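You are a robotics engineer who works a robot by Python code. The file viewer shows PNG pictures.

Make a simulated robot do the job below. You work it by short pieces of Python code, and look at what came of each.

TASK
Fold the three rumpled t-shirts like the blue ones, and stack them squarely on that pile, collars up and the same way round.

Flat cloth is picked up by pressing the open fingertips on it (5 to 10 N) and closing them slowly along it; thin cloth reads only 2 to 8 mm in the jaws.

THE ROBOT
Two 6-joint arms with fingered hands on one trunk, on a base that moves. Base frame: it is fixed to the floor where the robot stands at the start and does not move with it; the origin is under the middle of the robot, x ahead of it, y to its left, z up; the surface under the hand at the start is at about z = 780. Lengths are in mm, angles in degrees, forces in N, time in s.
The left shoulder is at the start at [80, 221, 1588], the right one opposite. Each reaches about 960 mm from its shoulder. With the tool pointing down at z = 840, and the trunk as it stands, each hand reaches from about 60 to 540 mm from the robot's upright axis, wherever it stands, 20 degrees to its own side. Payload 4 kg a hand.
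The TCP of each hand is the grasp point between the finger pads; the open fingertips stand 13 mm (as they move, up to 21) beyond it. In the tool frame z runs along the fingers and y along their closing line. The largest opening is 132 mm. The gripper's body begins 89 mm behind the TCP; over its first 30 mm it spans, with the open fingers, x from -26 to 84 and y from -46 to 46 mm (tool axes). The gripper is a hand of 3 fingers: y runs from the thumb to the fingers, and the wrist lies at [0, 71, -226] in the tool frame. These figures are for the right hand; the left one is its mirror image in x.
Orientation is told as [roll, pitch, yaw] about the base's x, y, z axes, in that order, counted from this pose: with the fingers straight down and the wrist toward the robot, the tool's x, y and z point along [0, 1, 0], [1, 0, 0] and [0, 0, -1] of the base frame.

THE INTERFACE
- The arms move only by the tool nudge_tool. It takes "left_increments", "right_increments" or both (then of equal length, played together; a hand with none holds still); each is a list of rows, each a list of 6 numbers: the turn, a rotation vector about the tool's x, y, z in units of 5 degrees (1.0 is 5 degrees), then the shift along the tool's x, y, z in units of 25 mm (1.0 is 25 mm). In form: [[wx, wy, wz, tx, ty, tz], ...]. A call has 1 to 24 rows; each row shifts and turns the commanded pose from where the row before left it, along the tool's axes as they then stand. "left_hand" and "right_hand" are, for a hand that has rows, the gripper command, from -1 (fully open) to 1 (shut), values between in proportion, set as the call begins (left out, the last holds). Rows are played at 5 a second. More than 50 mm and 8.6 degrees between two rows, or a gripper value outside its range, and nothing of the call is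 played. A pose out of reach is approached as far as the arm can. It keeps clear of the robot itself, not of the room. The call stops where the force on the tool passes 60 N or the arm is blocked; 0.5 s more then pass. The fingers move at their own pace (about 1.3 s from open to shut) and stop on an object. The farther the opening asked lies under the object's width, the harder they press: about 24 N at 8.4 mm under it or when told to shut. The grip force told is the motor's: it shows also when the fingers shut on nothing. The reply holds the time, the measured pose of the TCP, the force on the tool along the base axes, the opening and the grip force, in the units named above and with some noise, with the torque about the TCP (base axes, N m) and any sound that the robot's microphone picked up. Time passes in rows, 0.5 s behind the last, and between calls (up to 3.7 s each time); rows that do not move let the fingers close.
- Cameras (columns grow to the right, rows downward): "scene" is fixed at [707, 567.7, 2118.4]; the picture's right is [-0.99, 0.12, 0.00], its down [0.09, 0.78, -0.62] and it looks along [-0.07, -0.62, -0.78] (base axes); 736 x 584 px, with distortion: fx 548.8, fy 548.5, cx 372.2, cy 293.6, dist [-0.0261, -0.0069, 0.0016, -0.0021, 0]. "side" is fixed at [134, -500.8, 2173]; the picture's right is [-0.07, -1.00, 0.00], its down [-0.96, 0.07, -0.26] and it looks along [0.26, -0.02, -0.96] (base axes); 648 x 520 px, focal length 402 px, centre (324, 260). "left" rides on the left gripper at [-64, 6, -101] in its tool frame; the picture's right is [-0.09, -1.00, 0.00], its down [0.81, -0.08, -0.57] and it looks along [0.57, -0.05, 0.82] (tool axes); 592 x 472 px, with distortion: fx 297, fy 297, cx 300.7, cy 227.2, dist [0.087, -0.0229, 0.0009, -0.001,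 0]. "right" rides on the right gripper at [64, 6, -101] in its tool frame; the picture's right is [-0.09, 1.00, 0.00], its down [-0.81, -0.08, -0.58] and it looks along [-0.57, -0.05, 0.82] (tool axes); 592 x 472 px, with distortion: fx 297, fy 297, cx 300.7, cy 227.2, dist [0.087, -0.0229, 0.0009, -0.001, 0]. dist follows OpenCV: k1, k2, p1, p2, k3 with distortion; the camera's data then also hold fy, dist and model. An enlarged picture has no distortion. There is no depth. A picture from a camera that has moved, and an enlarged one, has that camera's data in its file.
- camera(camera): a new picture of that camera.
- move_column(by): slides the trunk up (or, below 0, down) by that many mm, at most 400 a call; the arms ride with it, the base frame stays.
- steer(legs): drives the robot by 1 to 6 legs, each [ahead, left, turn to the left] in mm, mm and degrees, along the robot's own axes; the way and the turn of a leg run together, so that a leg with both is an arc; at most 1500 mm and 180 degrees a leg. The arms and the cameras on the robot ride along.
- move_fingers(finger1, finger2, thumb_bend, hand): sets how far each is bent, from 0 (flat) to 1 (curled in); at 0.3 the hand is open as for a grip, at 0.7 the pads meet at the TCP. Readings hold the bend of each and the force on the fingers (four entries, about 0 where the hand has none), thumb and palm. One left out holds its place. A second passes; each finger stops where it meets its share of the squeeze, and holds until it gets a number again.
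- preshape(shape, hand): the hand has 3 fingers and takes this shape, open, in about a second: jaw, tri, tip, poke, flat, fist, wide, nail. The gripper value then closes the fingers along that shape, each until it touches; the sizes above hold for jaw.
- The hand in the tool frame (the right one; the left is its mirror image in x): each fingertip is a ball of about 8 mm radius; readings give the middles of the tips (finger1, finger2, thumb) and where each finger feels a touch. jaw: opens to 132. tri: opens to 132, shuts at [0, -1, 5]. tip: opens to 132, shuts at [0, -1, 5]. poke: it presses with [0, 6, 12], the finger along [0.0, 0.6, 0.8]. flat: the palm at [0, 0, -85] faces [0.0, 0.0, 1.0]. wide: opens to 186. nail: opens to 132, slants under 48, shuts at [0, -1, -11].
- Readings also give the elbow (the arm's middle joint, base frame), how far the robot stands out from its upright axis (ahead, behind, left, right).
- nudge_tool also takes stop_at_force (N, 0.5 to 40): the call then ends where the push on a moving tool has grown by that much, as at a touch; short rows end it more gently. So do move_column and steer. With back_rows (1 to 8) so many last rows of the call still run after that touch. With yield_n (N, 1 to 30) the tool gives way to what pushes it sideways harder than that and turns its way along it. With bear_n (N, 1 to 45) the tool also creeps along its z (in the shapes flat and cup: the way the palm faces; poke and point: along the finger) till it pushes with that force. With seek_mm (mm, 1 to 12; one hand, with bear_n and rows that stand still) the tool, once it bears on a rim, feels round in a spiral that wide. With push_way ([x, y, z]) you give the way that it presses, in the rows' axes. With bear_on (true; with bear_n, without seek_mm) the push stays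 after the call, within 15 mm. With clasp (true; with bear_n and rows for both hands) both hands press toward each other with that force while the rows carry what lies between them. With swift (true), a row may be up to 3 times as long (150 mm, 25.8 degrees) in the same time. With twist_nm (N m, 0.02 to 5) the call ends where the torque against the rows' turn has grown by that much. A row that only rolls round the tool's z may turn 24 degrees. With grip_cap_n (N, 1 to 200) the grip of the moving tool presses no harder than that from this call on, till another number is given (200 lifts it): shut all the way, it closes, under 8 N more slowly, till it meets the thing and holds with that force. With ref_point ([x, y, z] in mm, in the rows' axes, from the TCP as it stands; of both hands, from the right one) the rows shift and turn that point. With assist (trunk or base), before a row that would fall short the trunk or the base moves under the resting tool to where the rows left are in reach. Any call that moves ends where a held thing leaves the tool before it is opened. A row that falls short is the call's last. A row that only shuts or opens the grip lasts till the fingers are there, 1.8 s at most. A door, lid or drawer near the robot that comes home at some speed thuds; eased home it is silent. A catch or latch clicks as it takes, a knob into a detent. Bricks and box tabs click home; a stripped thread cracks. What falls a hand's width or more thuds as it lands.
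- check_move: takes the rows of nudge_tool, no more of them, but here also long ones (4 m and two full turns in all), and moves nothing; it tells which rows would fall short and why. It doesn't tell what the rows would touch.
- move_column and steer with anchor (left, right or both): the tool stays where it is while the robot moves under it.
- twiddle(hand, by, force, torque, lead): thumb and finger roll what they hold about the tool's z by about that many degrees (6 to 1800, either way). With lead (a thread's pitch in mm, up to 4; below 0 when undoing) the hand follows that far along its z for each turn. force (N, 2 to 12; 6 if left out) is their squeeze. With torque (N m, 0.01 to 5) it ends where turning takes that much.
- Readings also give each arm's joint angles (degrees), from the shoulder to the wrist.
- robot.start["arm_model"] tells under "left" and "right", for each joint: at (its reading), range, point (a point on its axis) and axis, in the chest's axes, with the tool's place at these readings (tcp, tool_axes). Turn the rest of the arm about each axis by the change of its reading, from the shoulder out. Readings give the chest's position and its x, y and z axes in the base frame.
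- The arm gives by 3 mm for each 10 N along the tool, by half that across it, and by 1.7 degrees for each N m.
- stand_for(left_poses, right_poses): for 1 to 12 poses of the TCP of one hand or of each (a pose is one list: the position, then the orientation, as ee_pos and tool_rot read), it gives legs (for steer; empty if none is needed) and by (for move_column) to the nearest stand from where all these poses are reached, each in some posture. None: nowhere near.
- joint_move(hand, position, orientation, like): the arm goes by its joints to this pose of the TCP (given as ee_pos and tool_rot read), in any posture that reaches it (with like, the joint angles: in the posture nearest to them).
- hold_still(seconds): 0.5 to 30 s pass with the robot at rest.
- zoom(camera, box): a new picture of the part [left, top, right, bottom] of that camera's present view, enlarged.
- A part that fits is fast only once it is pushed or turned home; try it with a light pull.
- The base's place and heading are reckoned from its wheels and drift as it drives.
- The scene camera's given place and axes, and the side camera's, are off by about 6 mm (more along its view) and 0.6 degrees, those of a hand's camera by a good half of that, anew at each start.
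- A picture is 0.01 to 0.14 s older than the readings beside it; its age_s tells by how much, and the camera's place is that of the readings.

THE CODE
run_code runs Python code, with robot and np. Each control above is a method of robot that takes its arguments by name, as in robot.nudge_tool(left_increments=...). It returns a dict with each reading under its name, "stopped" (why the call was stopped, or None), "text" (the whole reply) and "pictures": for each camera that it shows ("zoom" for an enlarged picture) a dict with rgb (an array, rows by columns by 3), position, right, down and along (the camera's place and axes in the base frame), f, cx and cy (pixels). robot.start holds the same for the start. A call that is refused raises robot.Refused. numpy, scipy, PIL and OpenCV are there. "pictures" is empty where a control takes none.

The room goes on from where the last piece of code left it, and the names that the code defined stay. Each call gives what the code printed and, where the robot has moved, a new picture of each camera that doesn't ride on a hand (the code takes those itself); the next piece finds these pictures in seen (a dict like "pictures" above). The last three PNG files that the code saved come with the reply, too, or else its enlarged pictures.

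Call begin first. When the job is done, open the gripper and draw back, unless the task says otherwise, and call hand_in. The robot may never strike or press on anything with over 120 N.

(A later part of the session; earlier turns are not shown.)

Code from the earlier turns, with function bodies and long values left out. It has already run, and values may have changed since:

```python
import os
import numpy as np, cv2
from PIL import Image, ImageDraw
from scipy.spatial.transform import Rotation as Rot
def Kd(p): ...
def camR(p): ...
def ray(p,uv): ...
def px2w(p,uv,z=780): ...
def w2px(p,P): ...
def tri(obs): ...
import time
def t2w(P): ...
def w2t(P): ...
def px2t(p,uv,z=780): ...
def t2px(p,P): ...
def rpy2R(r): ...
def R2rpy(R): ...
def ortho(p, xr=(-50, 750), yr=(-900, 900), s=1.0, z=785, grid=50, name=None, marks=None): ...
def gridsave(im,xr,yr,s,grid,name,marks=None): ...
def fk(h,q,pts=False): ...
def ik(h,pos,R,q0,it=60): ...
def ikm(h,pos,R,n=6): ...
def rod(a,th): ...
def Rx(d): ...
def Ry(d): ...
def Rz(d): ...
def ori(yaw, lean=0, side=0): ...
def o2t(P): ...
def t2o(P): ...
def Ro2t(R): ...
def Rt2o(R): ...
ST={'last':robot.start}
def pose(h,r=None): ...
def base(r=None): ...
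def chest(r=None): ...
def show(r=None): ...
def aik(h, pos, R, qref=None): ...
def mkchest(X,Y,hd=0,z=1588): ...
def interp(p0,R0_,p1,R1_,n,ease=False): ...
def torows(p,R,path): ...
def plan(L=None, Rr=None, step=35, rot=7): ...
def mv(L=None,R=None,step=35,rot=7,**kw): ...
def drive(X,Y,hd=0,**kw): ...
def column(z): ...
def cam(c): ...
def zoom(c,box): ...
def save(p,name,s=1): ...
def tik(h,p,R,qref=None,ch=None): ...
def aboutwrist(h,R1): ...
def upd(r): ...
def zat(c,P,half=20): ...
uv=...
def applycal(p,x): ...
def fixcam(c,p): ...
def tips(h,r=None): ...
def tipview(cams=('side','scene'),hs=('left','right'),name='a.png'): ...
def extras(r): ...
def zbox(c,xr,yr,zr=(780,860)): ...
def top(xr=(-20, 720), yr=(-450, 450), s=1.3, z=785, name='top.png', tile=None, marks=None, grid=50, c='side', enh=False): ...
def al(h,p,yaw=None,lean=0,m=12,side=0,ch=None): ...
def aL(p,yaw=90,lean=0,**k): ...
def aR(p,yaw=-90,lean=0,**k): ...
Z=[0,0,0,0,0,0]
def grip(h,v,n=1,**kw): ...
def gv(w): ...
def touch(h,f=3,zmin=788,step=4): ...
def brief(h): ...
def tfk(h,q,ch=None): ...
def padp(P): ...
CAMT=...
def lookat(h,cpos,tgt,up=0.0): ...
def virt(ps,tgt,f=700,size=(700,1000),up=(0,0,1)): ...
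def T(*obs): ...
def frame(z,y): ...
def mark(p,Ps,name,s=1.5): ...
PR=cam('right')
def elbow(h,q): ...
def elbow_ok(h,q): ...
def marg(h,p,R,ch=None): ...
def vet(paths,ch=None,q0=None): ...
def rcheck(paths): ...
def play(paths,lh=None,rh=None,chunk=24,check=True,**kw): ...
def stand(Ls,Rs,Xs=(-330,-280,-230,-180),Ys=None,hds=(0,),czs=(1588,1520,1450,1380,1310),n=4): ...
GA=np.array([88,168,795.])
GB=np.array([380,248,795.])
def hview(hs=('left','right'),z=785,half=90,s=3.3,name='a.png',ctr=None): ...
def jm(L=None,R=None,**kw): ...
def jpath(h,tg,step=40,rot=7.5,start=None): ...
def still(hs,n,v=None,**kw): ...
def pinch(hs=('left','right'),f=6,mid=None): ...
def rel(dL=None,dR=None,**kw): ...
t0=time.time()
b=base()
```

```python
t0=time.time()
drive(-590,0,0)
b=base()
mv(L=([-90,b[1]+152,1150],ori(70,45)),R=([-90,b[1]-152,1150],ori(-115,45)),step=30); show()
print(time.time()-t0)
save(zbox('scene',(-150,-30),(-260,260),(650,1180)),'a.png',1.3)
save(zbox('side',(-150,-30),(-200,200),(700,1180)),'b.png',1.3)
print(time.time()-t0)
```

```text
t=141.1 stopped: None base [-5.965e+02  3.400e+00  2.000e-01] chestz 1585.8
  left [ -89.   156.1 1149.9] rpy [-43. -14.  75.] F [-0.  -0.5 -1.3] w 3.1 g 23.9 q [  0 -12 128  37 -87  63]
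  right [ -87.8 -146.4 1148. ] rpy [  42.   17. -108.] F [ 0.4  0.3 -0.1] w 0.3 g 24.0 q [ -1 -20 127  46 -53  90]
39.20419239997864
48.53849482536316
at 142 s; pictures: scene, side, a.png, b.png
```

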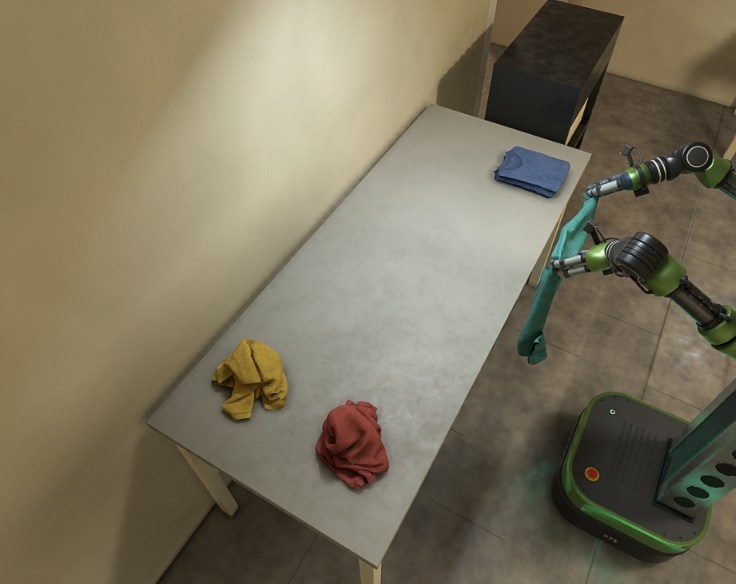

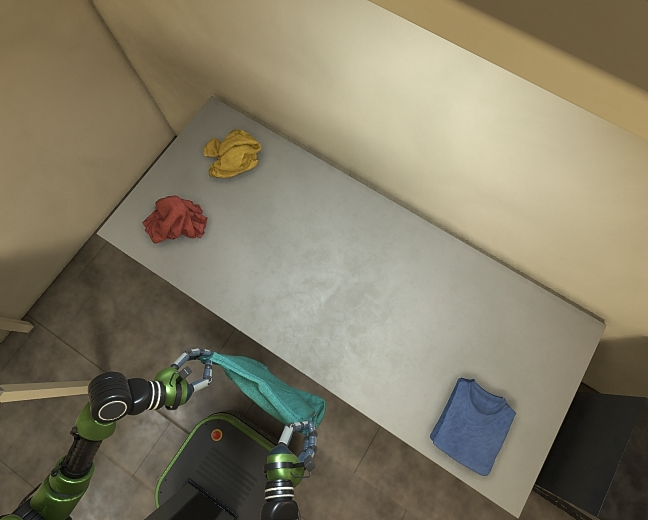

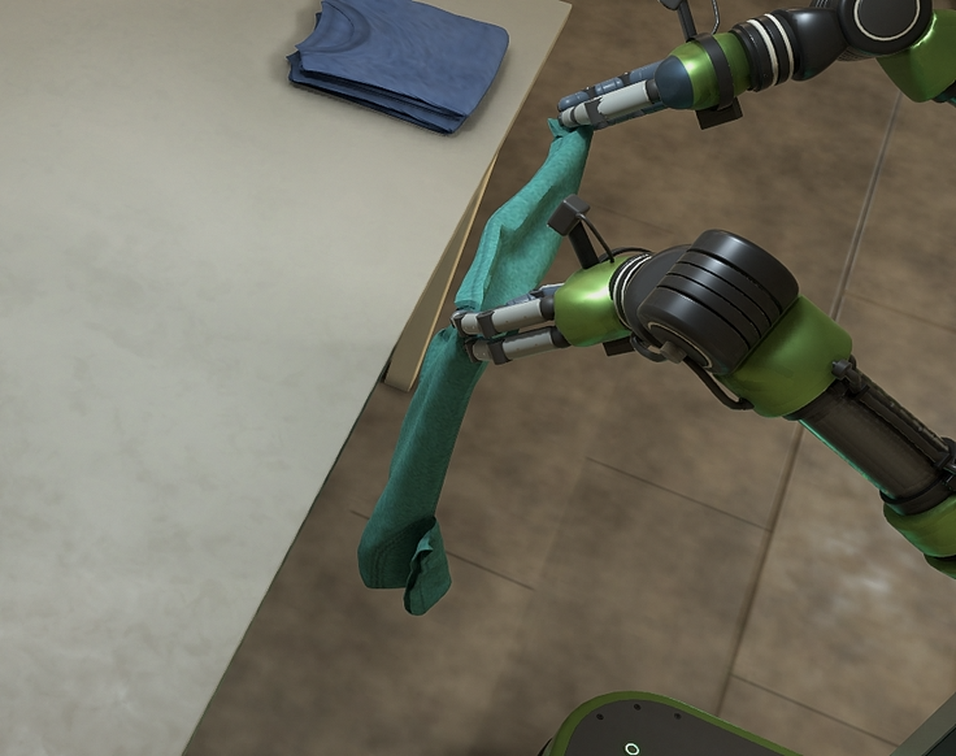

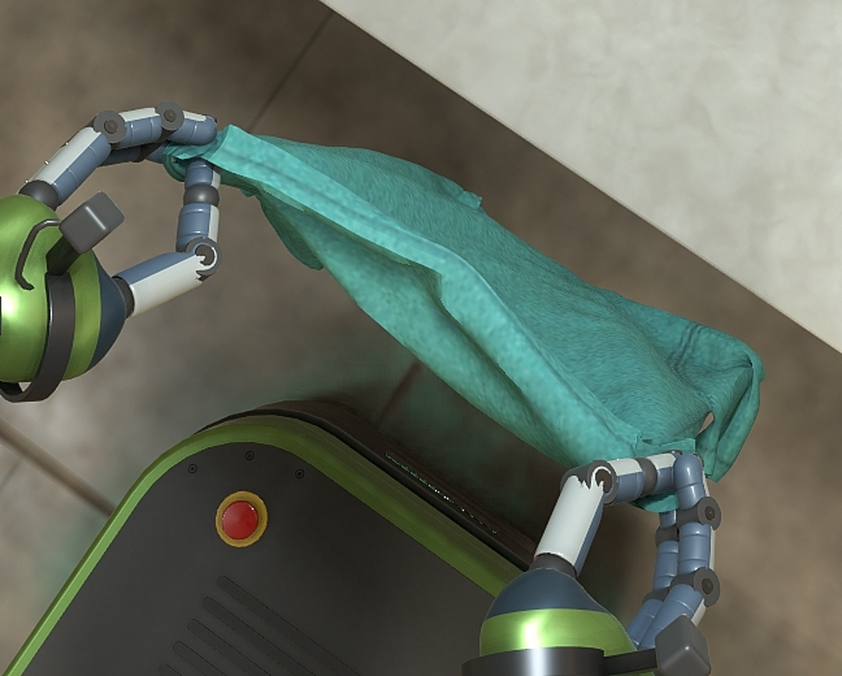

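```python
t0=time.time()
column(1400)
mv(L=([-50,155,860],ori(78,30)),R=([-50,-155,860],ori(-110,30)),step=35)
drive(-200,base()[1],0); show()
mv(L=([510,155,822],ori(80,25)),R=([510,-155,822],ori(-105,25)),step=25); show()
print(time.time()-t0)
```

```text
t=153.7 stopped: None base [-2.0e+02 -4.3e+00 -1.0e-01] chestz 1399.9
  left [340.2 154.3 859.4] rpy [-29.  -6.  80.] F [0.3 0.4 0.1] w 3.1 g 23.8 q [  0  -2 105  39 -85  70]
  right [ 342.5 -157.2  859.3] rpy [  28.   10. -107.] F [0.5 0.3 0.5] w 0.3 g 23.8 q [  1  -8 108  44 -62  91]
t=156.2 stopped: None base [-1.998e+02 -4.300e+00 -1.000e-01] chestz 1399.8
  left [511.7 154.3 821.8] rpy [-24.  -4.  81.] F [-0.7 -0.5  0. ] w 3.1 g 23.8 q [  0  28  60  41 -76  64]
  right [ 510.9 -156.3  822.2] rpy [  24.    6. -104.] F [-1.6  0.6 -0.5] w 0.3 g 24.1 q [  1  22  67  46 -61  82]
78.02984738349915
at 156 s; pictures: scene, side
```

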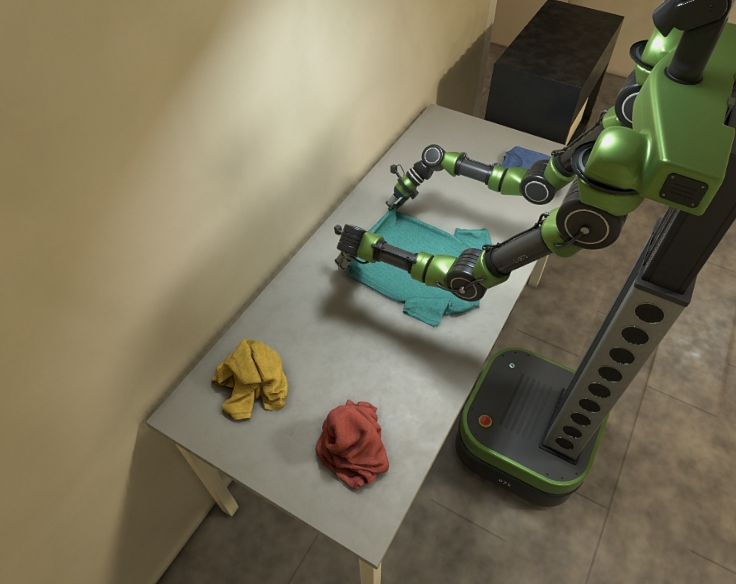

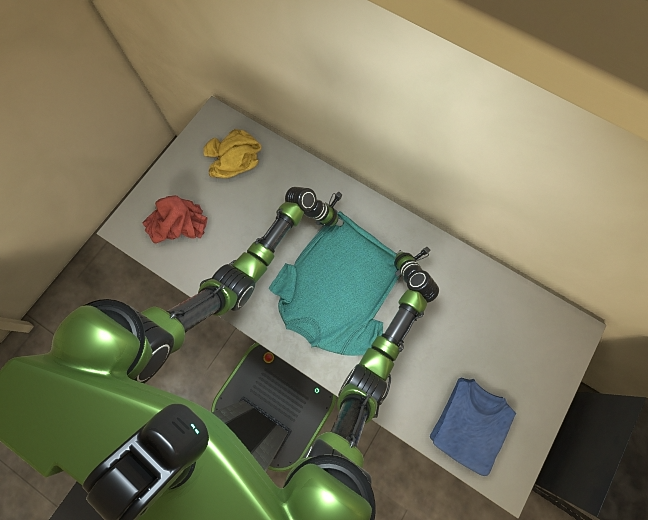

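```python
top((20,600),(-300,300),1.6,name='a.png',enh=True)
save(np.hstack([cam('left')['rgb'],cam('right')['rgb']]),'b.png')
```

```text
at 157 s; pictures: a.png, b.png
```

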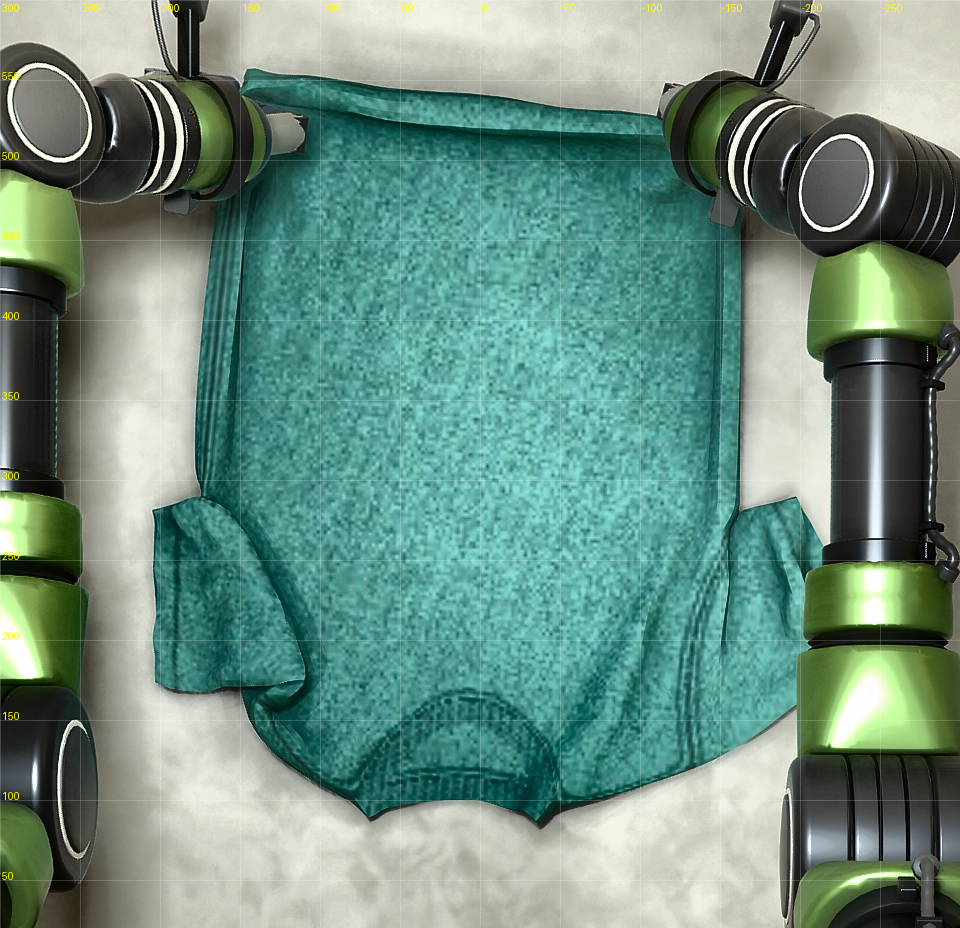

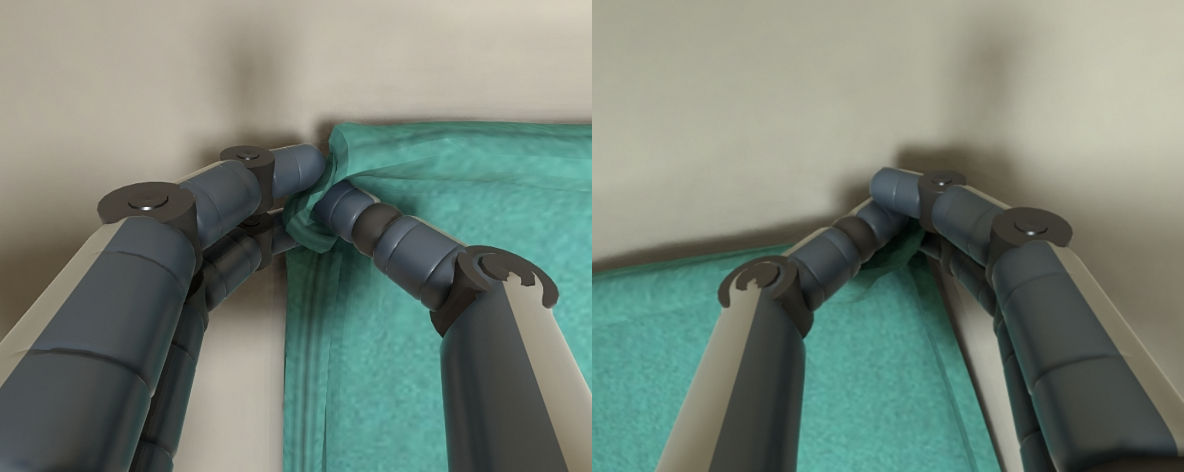

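```python
a=zbox('side',(80,190),(-60,90),(780,790)); b=zbox('scene',(70,200),(-80,110),(780,790))
save(a,'a.png',1.3); save(b,'b.png',1.3)
```

```text
at 157 s; pictures: a.png, b.png
```

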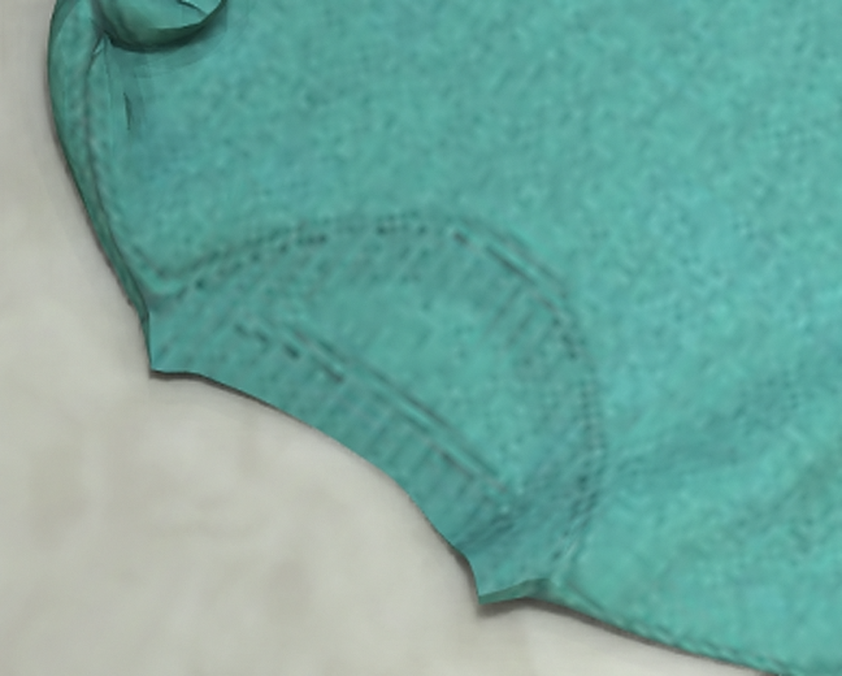

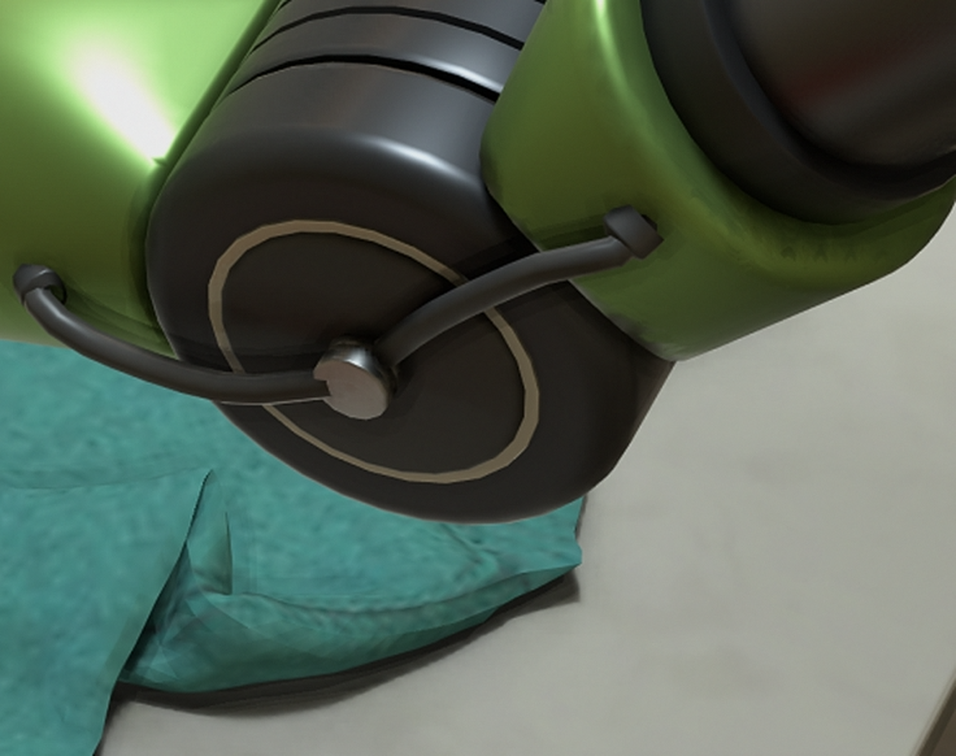

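```python
fs=sorted(os.listdir('pics')); print(len(fs)); print([f for f in fs if 'zoom' in f and f.endswith('png')])
a=zbox('side',(190,300),(-670,-520),(800,815)); save(a,'a.png',1.3)
```

```text
278
['002_zoom.png', '003_zoom.png', '004_zoom.png', '005_zoom.png', '006_zoom.png', '007_zoom.png', '010_zoom.png', '013_zoom.png', '017_zoom.png', '018_zoom.png', '019_zoom.png', '020_zoom.png', '021_zoom.png', '022_zoom.png', '023_zoom.png', '024_zoom.png', '032_zoom.png', '033_zoom.png', '034_zoom.png', '035_zoom.png', '038_zoom.png', '039_zoom.png', '040_zoom.png', '041_zoom.png', '042_zoom.png', '059_zoom.png', '060_zoom.png', '070_zoom.png', '076_zoom.png', '078_zoom.png', '079_zoom.png', '080_zoom.png', '084_zoom.png', '085_zoom.png', '088_zoom.png', '096_zoom.png', '100_zoom.png', '101_zoom.png', '111_zoom.png', '112_zoom.png', '113_zoom.png', '114_zoom.png', '115_zoom.png', '116_zoom.png', '117_zoom.png', '118_zoom.png', '119_zoom.png', '120_zoom.png', '124_zoom.png', '125_zoom.png', '126_zoom.png', '127_zoom.png', '138_zoom.png', '139_zoom.png', '160_zoom.png', '161_zoom.png', '170_zoom.png', '171_zoom.png', '172_zoom.png', '173_zoom.png', '174_zoom.png', '175_zoom.png', '176_zoom.png', '177_zoom.png', '178_zoom.png', '181_zoom.png', '182_zoom.png']
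at 157 s; pictures: a.png
```

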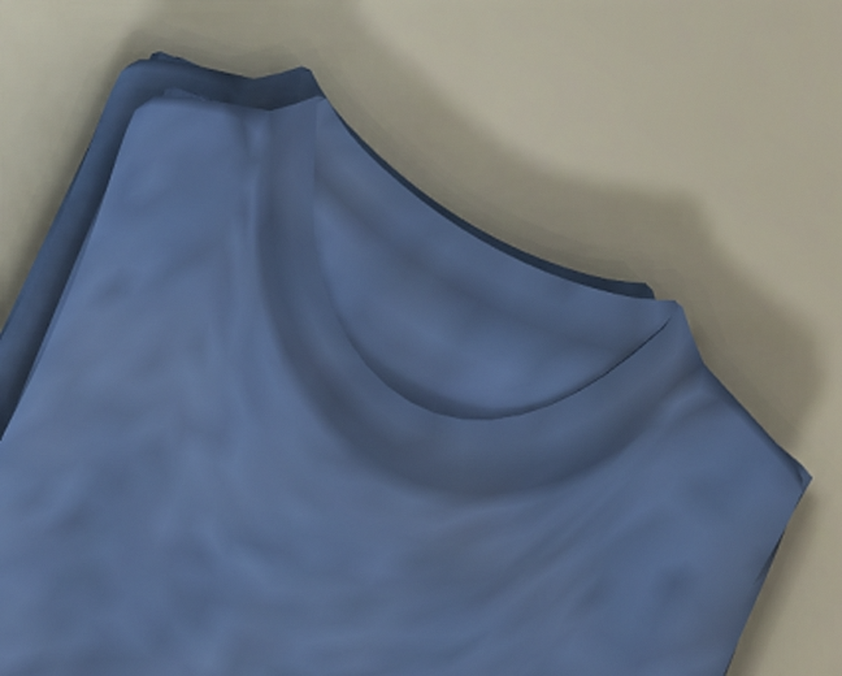

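```python
ims=[np.array(Image.open('pics/%d_zoom.png'%i).convert('RGB')) for i in range(111,120)]
ims+= [np.zeros_like(ims[0])]*(9-len(ims))
save(np.vstack([np.hstack(ims[i*3:i*3+3]) for i in range(3)]),'a.png',0.55)
```

```text
at 157 s; pictures: a.png
```

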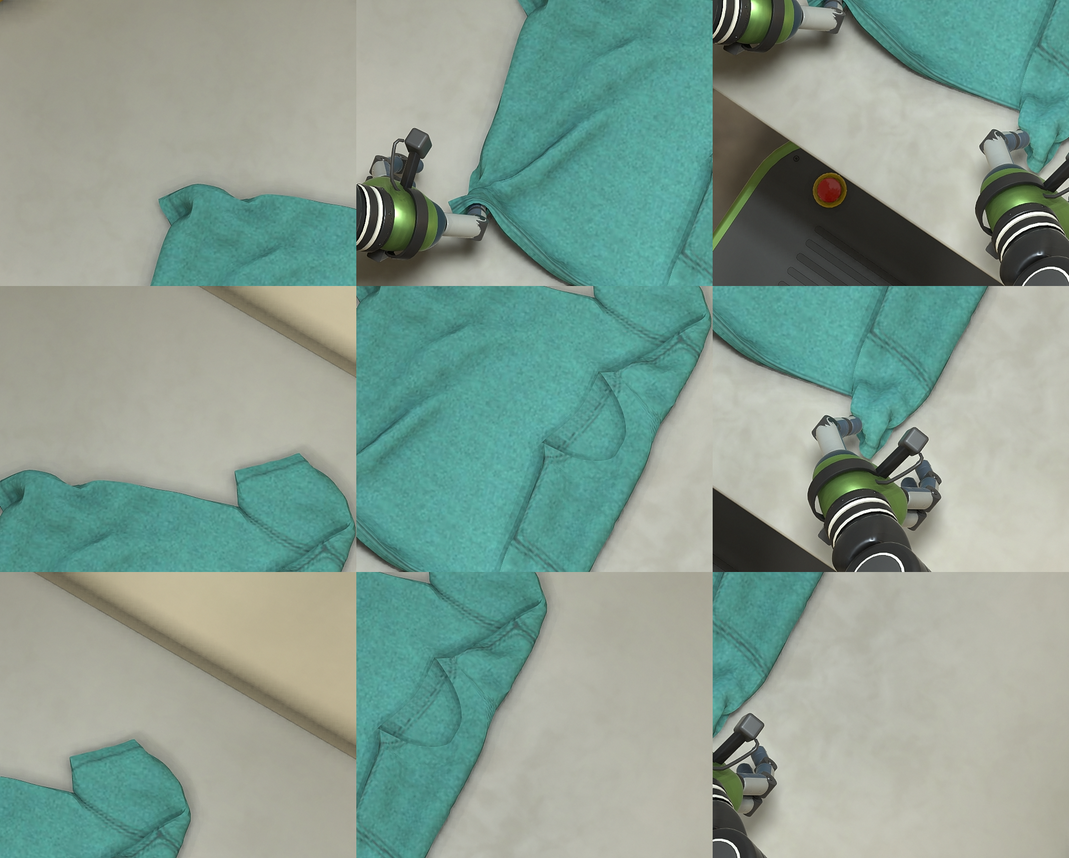

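```python
save(ims[4][120:360,300:560],'a.png',4)
```

```text
at 157 s; pictures: a.png
```

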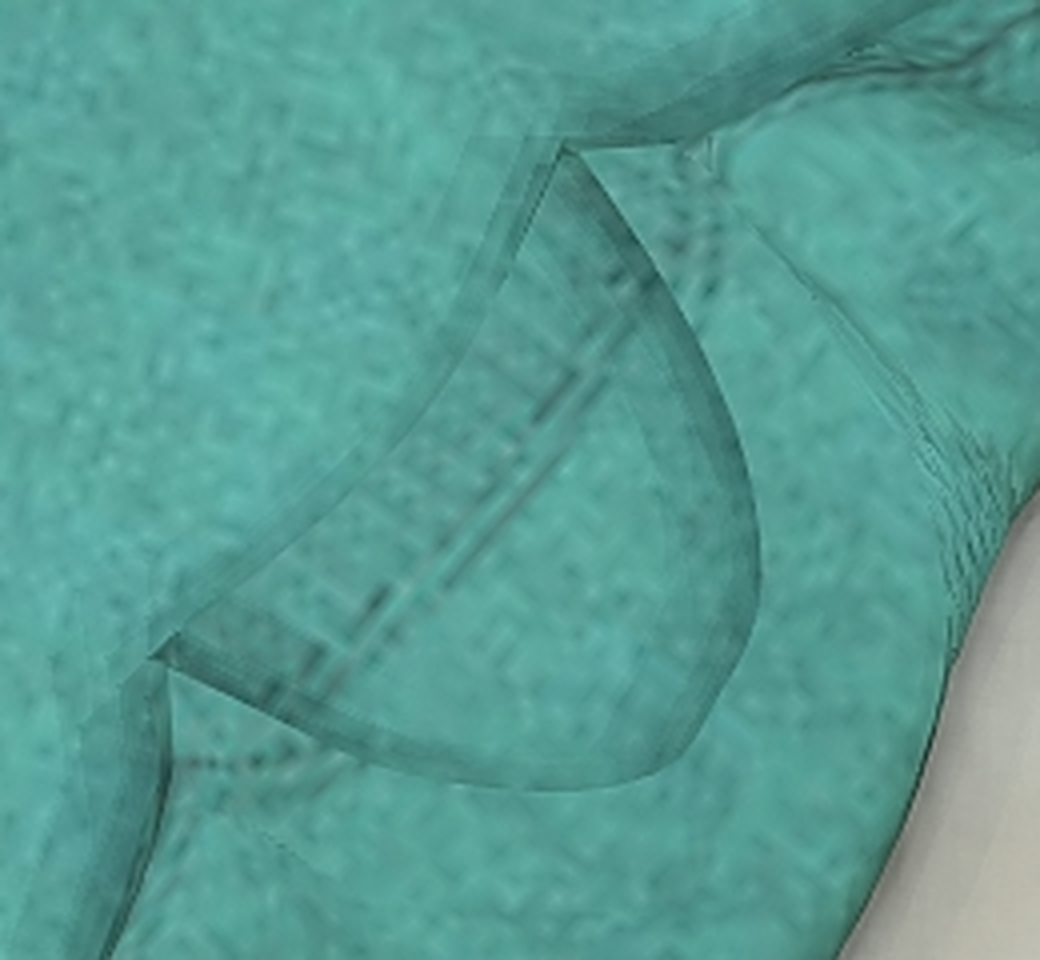

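```python
t0=time.time()
mv(L=([520,163,808],ori(85,8,-30)),R=([522,-163,808],ori(-95,8,30)),step=10,rot=5); show()
save(np.hstack([cam('left')['rgb'],cam('right')['rgb']]),'b.png')
grip(['left','right'],gv(28))
rel([15,45,8],[15,-45,8],step=15); 
mv(L=([440,330,930],ori(105,25)),R=([440,-330,930],ori(-105,25)),step=45)
show(); print(time.time()-t0)
top((20,620),(-300,300),1.6,name='a.png',enh=True)
```

```text
VET left row 4 out of reach [517. 160. 813.]
VET right row 5 out of reach [ 519. -161.  812.]
Traceback (most recent call last):
  File "code49", line 3, in <module>
    mv(L=([520,163,808],ori(85,8,-30)),R=([522,-163,808],ori(-95,8,30)),step=10,rot=5); show()
    ~~^^^^^^^^^^^^^^^^^^^^^^^^^^^^^^^^^^^^^^^^^^^^^^^^^^^^^^^^^^^^^^^^^^^^^^^^^^^^^^^^
  File "code32", line 39, in play
    if check and not (vet(paths) and rcheck(paths)): raise Exception('vet failed')
                                                     ^^^^^^^^^^^^^^^^^^^^^^^^^^^^^
Exception: vet failed
at 157 s; pictures: none, as the robot has not moved
```

```python
t0=time.time()
def column(z,**kw): return upd(robot.move_column(by=float(z-ST['last']['chest position'][2]),**kw))
column(1330,anchor='both')
mv(L=([518,163,808],ori(88,15,-30)),R=([520,-163,808],ori(-97,15,30)),step=10,rot=5); show()
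save(np.hstack([cam('left')['rgb'],cam('right')['rgb']]),'b.png')
grip(['left','right'],gv(28))
rel([5,45,10],[5,-45,10],step=15); 
mv(L=([400,330,930],ori(125,30)),R=([400,-330,930],ori(-125,30)),step=45)
show(); print(time.time()-t0)
top((20,620),(-300,300),1.6,name='a.png',enh=True)
```

```text
t=161.2 stopped: None base [-1.998e+02 -4.300e+00 -1.000e-01] chestz 1331.9
  left [519.6 164.4 806.1] rpy [-18.  28.  79.] F [-0.3 -1.1 -0.1] w 3.5 g 23.7 q [ 11  46  27  69 -91  55]
  right [ 518.6 -161.8  810.4] rpy [ 13.  30. -90.] F [0.4 1.2 0.8] w 0.3 g 23.5 q [ 11  40  40  72 -87  67]
VET left row 3 out of reach [522. 210. 818.]
Traceback (most recent call last):
  File "code50", line 8, in <module>
    rel([5,45,10],[5,-45,10],step=15);
    ~~~^^^^^^^^^^^^^^^^^^^^^^^^^^^^^^
  File "code40", line 15, in rel
    return mv(L=None if dL is None else (pose('left')[0]+np.array(dL,float),None),R=None if dR is None else (pose('right')[0]+np.array(dR,float),None),**kw)
  File "code32", line 39, in play
    if check and not (vet(paths) and rcheck(paths)): raise Exception('vet failed')
                                                     ^^^^^^^^^^^^^^^^^^^^^^^^^^^^^
Exception: vet failed
at 163 s; pictures: scene, side, b.png
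```

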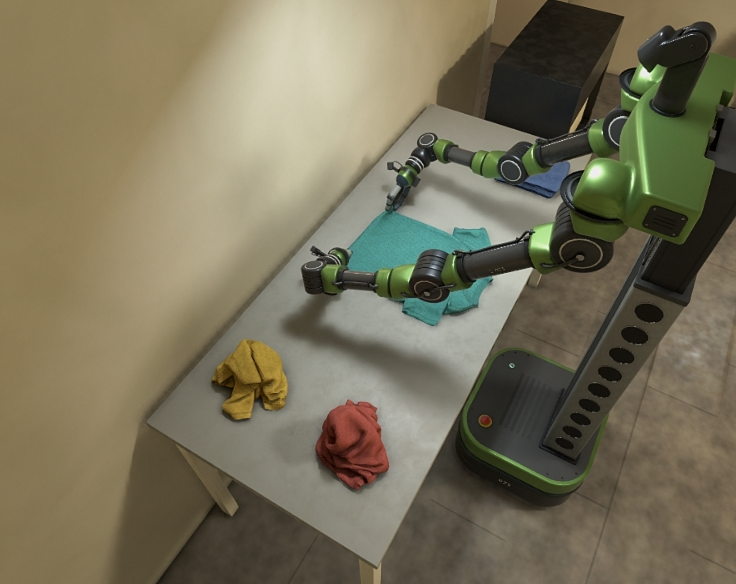

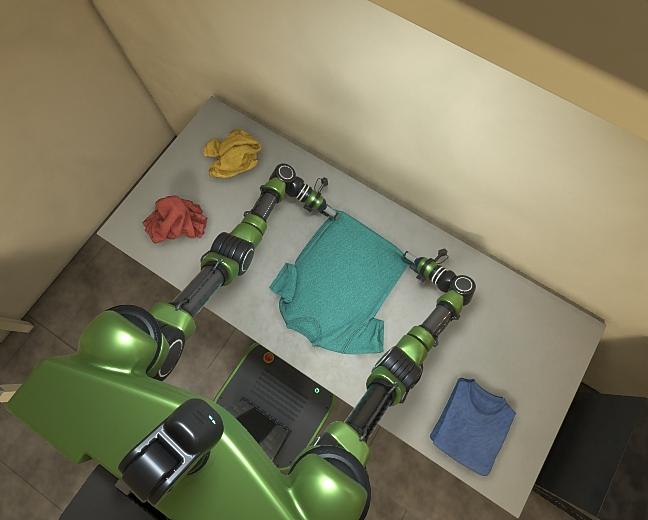

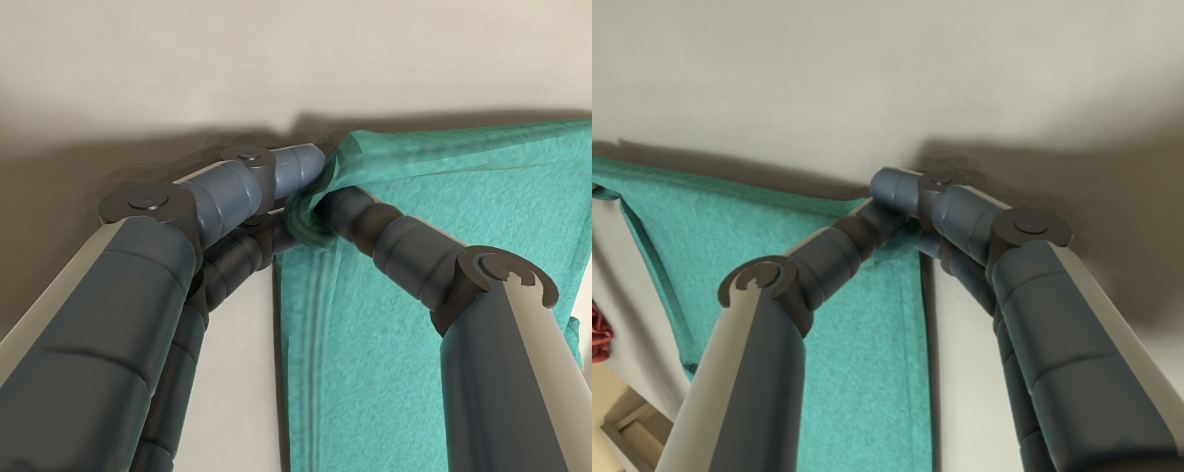

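```python
t0=time.time()
mv(L=[([515,195,835],ori(92,20,-22)),([420,330,920],ori(125,30))],R=[([515,-195,835],ori(-100,20,22)),([420,-330,920],ori(-125,30))],step=40)
show(); print(time.time()-t0)
top((20,620),(-300,300),1.6,name='a.png',enh=True)
```

```text
t=165.9 stopped: None base [-1.998e+02 -4.300e+00 -1.000e-01] chestz 1331.9
  left [420.9 329.4 919.5] rpy [-25.  17. 121.] F [-0.2 -0.   0.5] w 28.6 g 0.1 q [ 23  11 107  51 -80 101]
  right [ 419.7 -329.3  917.7] rpy [  25.   17. -121.] F [-0.7  1.   0.3] w 29.5 g 0.0 q [ 23  10 107  51 -80 101]
10.763280153274536
at 166 s; pictures: scene, side, a.png
```

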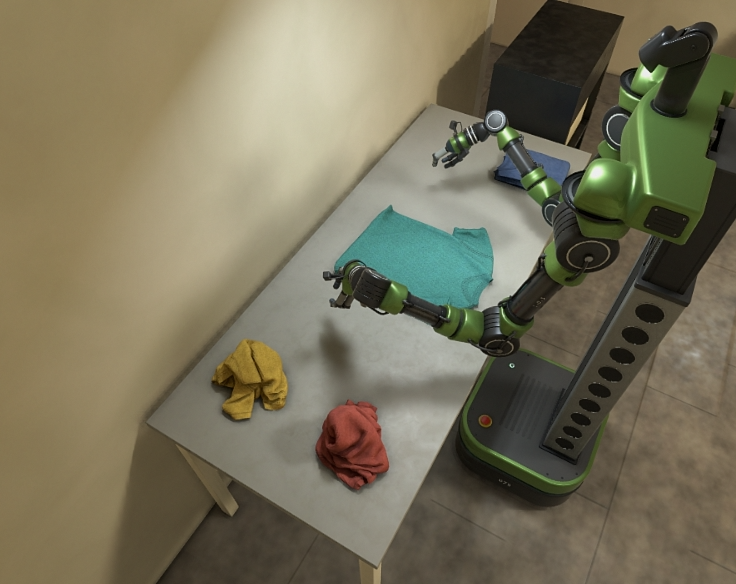

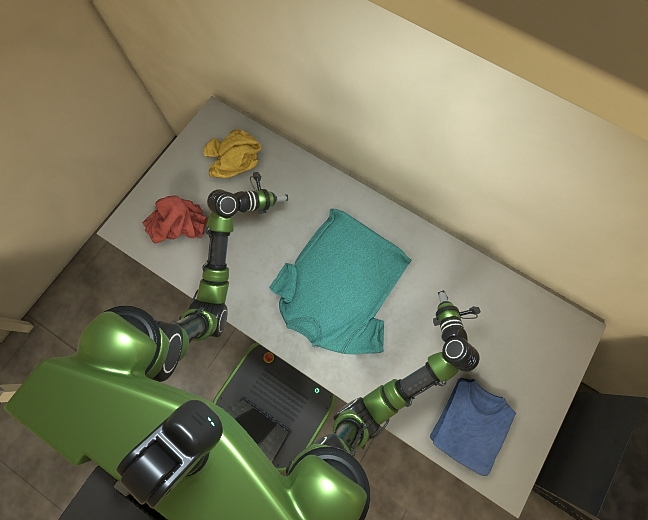

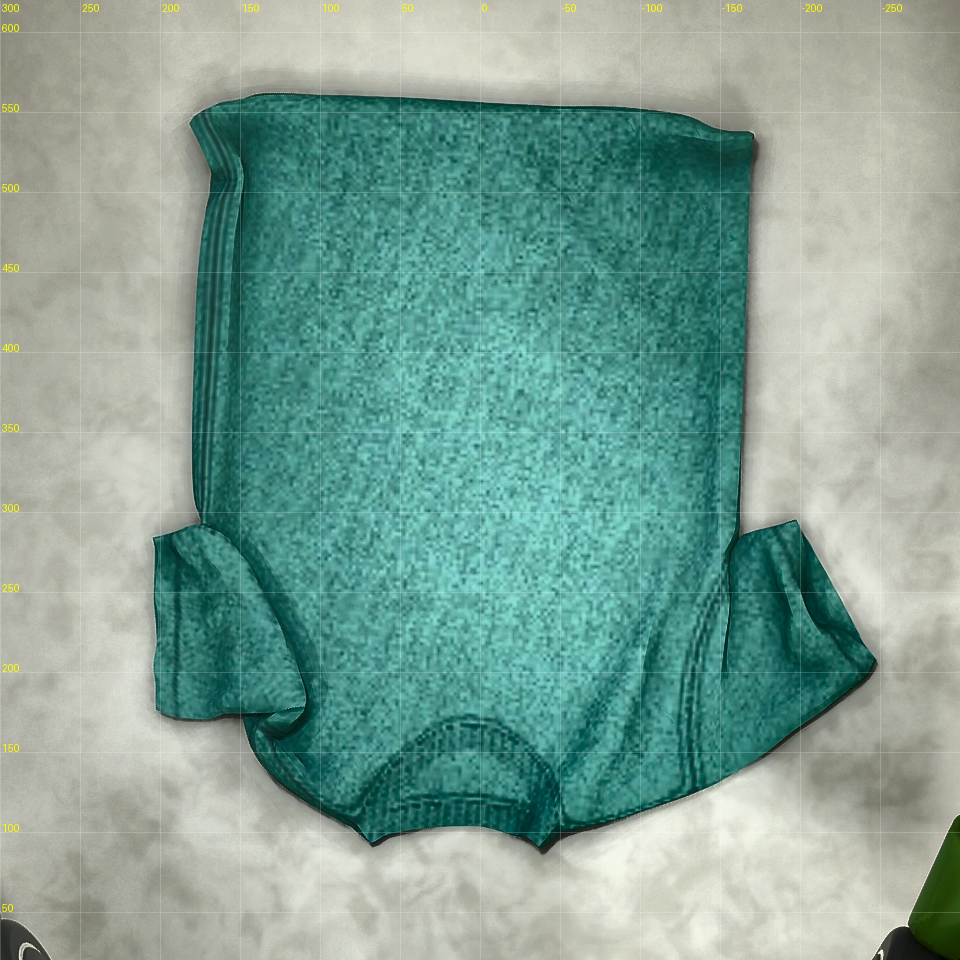

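```python
t0=time.time()
column(1420); drive(-480,-100)
R_=frame([1,0,-0.05],[0,-1,0]); 
Rv=ori(-90,88); c,a=CAMT['right']; print(Rv@a)
mv(R=(np.array([20,15,815.]),Rv),rh=-1); show()
PR=cam('right'); save(PR,'a.png',1.5)
uv=t2px(PR,[125,15,785]); print(uv)
save(zoom('right',[uv[0]-125,uv[1]-100,uv[0]+125,uv[1]+100]),'b.png',1.7)
print(time.time()-t0)
```

```text
[ 0.79960777  0.05       -0.59827036]
VET right row 10 jump [-28. -14.   0.  94.  87.  -7.  23.] [-34. -12.   0.  88. 164.  -6. -57.]
Traceback (most recent call last):
  File "code52", line 6, in <module>
    mv(R=(np.array([20,15,815.]),Rv),rh=-1); show()
    ~~^^^^^^^^^^^^^^^^^^^^^^^^^^^^^^^^^^^^^
  File "code32", line 39, in play
    if check and not (vet(paths) and rcheck(paths)): raise Exception('vet failed')
                                                     ^^^^^^^^^^^^^^^^^^^^^^^^^^^^^
Exception: vet failed
at 170 s; pictures: scene, side
```

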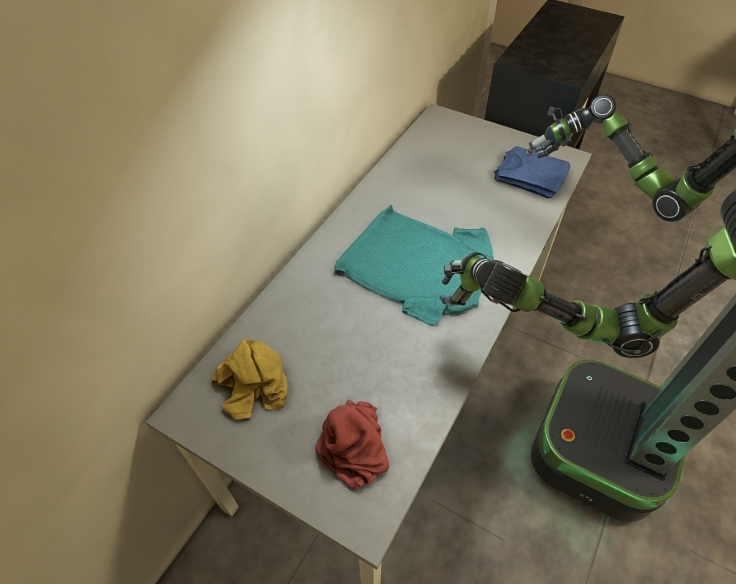

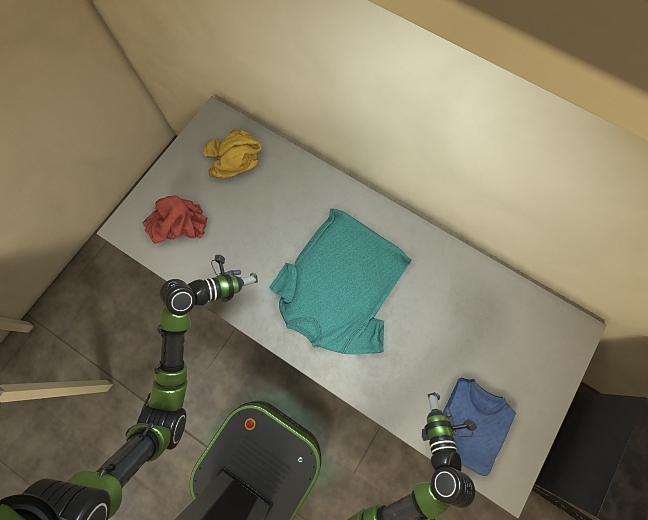

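```python
t0=time.time()
Rv=Rz(18)@ori(0,75)
print(tik('right',[5,-10,818],Rv))
jm(R=(np.array([-20,-30,900.]),Rv),rh=0.9)
mv(R=(np.array([5,-10,820.]),Rv)); show()
PR=cam('right'); save(PR,'a.png',1.2)
uv=t2px(PR,[125,15,785]); print(uv)
V=virt([PR,zoom('right',[uv[0]-125,max(0,uv[1]-100),uv[0]+125,max(0,uv[1]-100)+200])],[125,15,785],f=1500,size=(1100,600)); save(V,'b.png')
print(time.time()-t0)
```

```text
[(array([-48.42153423,  -6.13355155,   0.        ,  86.47839934,
       -21.8868975 , -51.56298586,  40.09294198]), np.float64(58.57846576810087)), (array([ -48.42153423,   -6.13355155,    0.        ,   86.47839934,
        158.11625079,   51.5524552 , -139.90763497]), np.float64(5.883749214789418))]
t=176.6 stopped: None base [-4.814e+02 -9.820e+01  4.000e-01] chestz 1418.6
  left [ 142.6  235.3 1005.8] rpy [-25.  17. 121.] F [0.6 0.1 0.3] w 28.6 g 0.2 q [ 23  11 107  51 -80 101]
  right [  4.4 -10.4 819.3] rpy [  1. -75.  17.] F [ 0.6 -0.2  0. ] w 6.7 g 0.1 q [-49  -7  87 -22 -52  41]
[300.76642554 140.21489258]
10.86110258102417
at 177 s; pictures: scene, side, a.png, b.png
```

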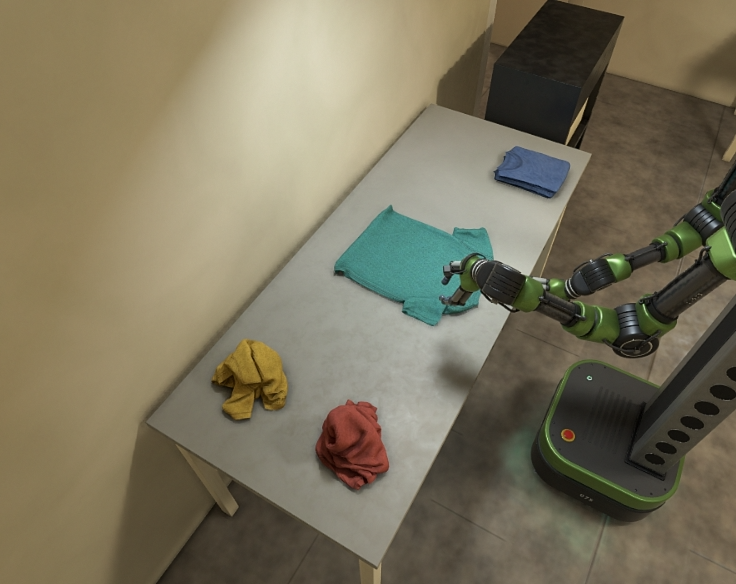

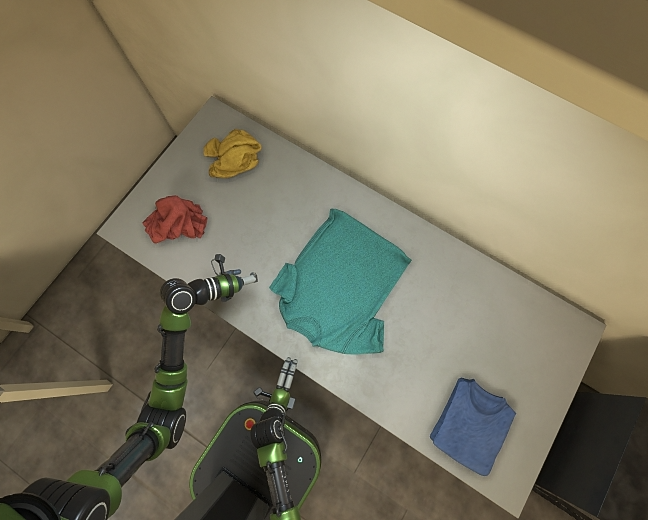

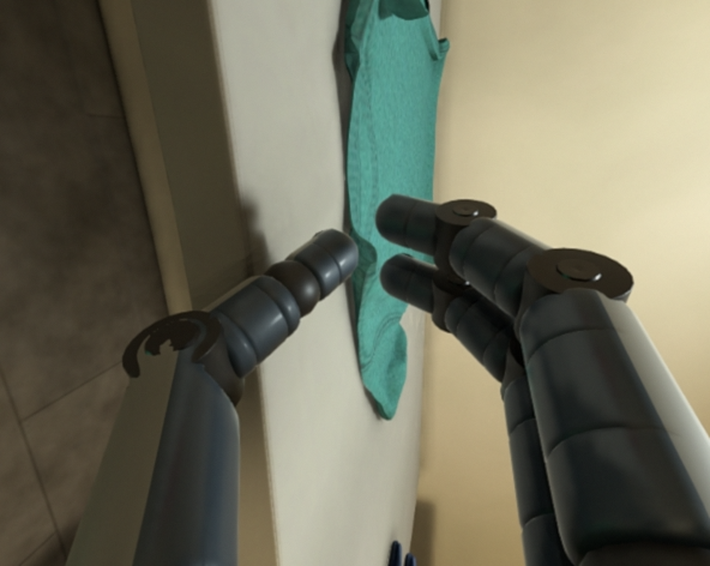

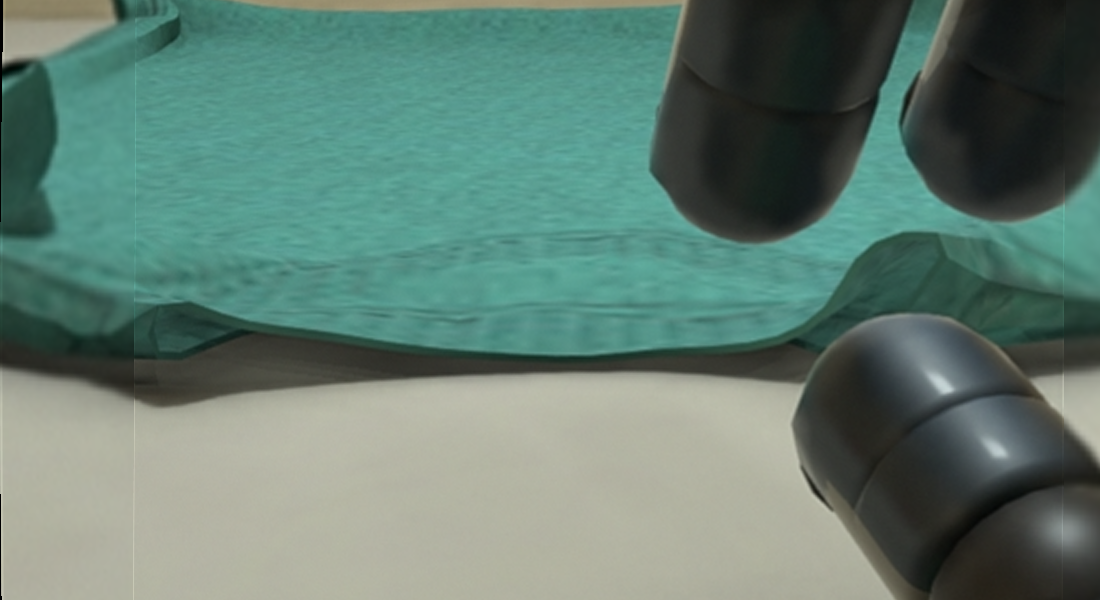

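```python
def segd(a,b,c,d):
    s=np.linspace(0,1,9)[:,None]; A=a+(b-a)*s; B=c+(d-c)*s
    return np.linalg.norm(A[:,None]-B[None],axis=2).min()
def armsegs(h,q):
    p,R,P,A=fk(h,q,True); sx=1 if h=='right' else -1
    return [(P[1],P[3],62),(P[3],P[5],55),(P[5],p-R[:,2]*110,52),(p-R[:,2]*100,p,25),(p+R@[sx*20,6,-110],p+R@[sx*70,6,-105],18)]
def clear(qL,qR):
    return min(segd(a,b,c,d)-r1-r2 for a,b,r1 in armsegs('left',qL) for c,d,r2 in armsegs('right',qR))
def qsol(h,p,R,ch):
    s=[o for o in tik(h,p,R,None,ch) if o[0][5]<0]
    if not s or not elbow_ok(h,s[0][0]): return None,-99
    q,m=s[0]; return q,min(m,-q[5]-8,(q[3]-14)*1.5)
def evalstand(Ls,Rs,X,Y,hd,cz):
    ch=(np.array([X,Y,cz])+Rz(hd)@np.array([8,0,0.]),Rz(hd)); m=99; Q={}
    for h,l in(('left',Ls),('right',Rs)):
        Q[h]=[]
        for p,R in l:
            q,g=qsol(h,p,R,ch)
            if g<=0: return -1,0
            if Q[h] and abs(q[6]-Q[h][-1][6])>150: return -1,0
            Q[h].append(q); m=min(m,g)
    c=min(clear(a,b) for a,b in zip(Q['left'],Q['right'])) if Ls and Rs else 999
    return m,c
def stand(Ls,Rs,Xs=(-300,-240,-180),Ys=range(-300,301,60),hds=(0,),czs=(1560,1480,1400,1330),n=3):
    out=[]
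    for hd in hds:
        for X in Xs:
            for Y in Ys:
                for cz in czs:
                    m,c=evalstand(Ls,Rs,X,Y,hd,cz)
                    if m>0 and c>10: out.append((int(min(m,c/2)),int(m),int(c),X,Y,hd,cz))
    out.sort(reverse=True); return out[:n]
def arc(p0,p1,yaw,tilt,n,hfac=0.8,t0=0):
    p0=np.array(p0,float); p1=np.array(p1,float); d=np.linalg.norm((p1-p0)[:2])/2; out=[]
    for i in range(n+1):
        a=np.pi*i/n; s=0.5-0.5*np.cos(a); p=p0+(p1-p0)*s; p[2]+=hfac*d*np.sin(a)
        out.append((p,ori(yaw,0,t0+(tilt-t0)*i/n)))
    return out
t0=time.time()
for near in('left','right'):
  for yn,yf in((90,90),(90,-90),(-90,90),(-90,-90)):
    N=arc([210,255,795],[210,-35,812],yn,35,2); F=arc([530,168,795],[530,45,812],yf,35,2)
    Ls,Rs=(N,F) if near=='left' else (F,N)
    print(near,yn,yf,stand(Ls,Rs,Xs=(-240,-170),Ys=range(-300,601,75),hds=(0,20,40) if near=='left' else (0,-20,-40),czs=(1480,1400,1330),n=2))
print(time.time()-t0)
```

```text
left 90 90 []
left 90 -90 [(9, 9, 46, -170, 0, 40, 1480)]
left -90 90 []
left -90 -90 []
right 90 90 []
right 90 -90 []
right -90 90 [(4, 4, 11, -170, 225, -40, 1400)]
right -90 -90 []
3.42460298538208
at 177 s; pictures: none, as the robot has not moved
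```

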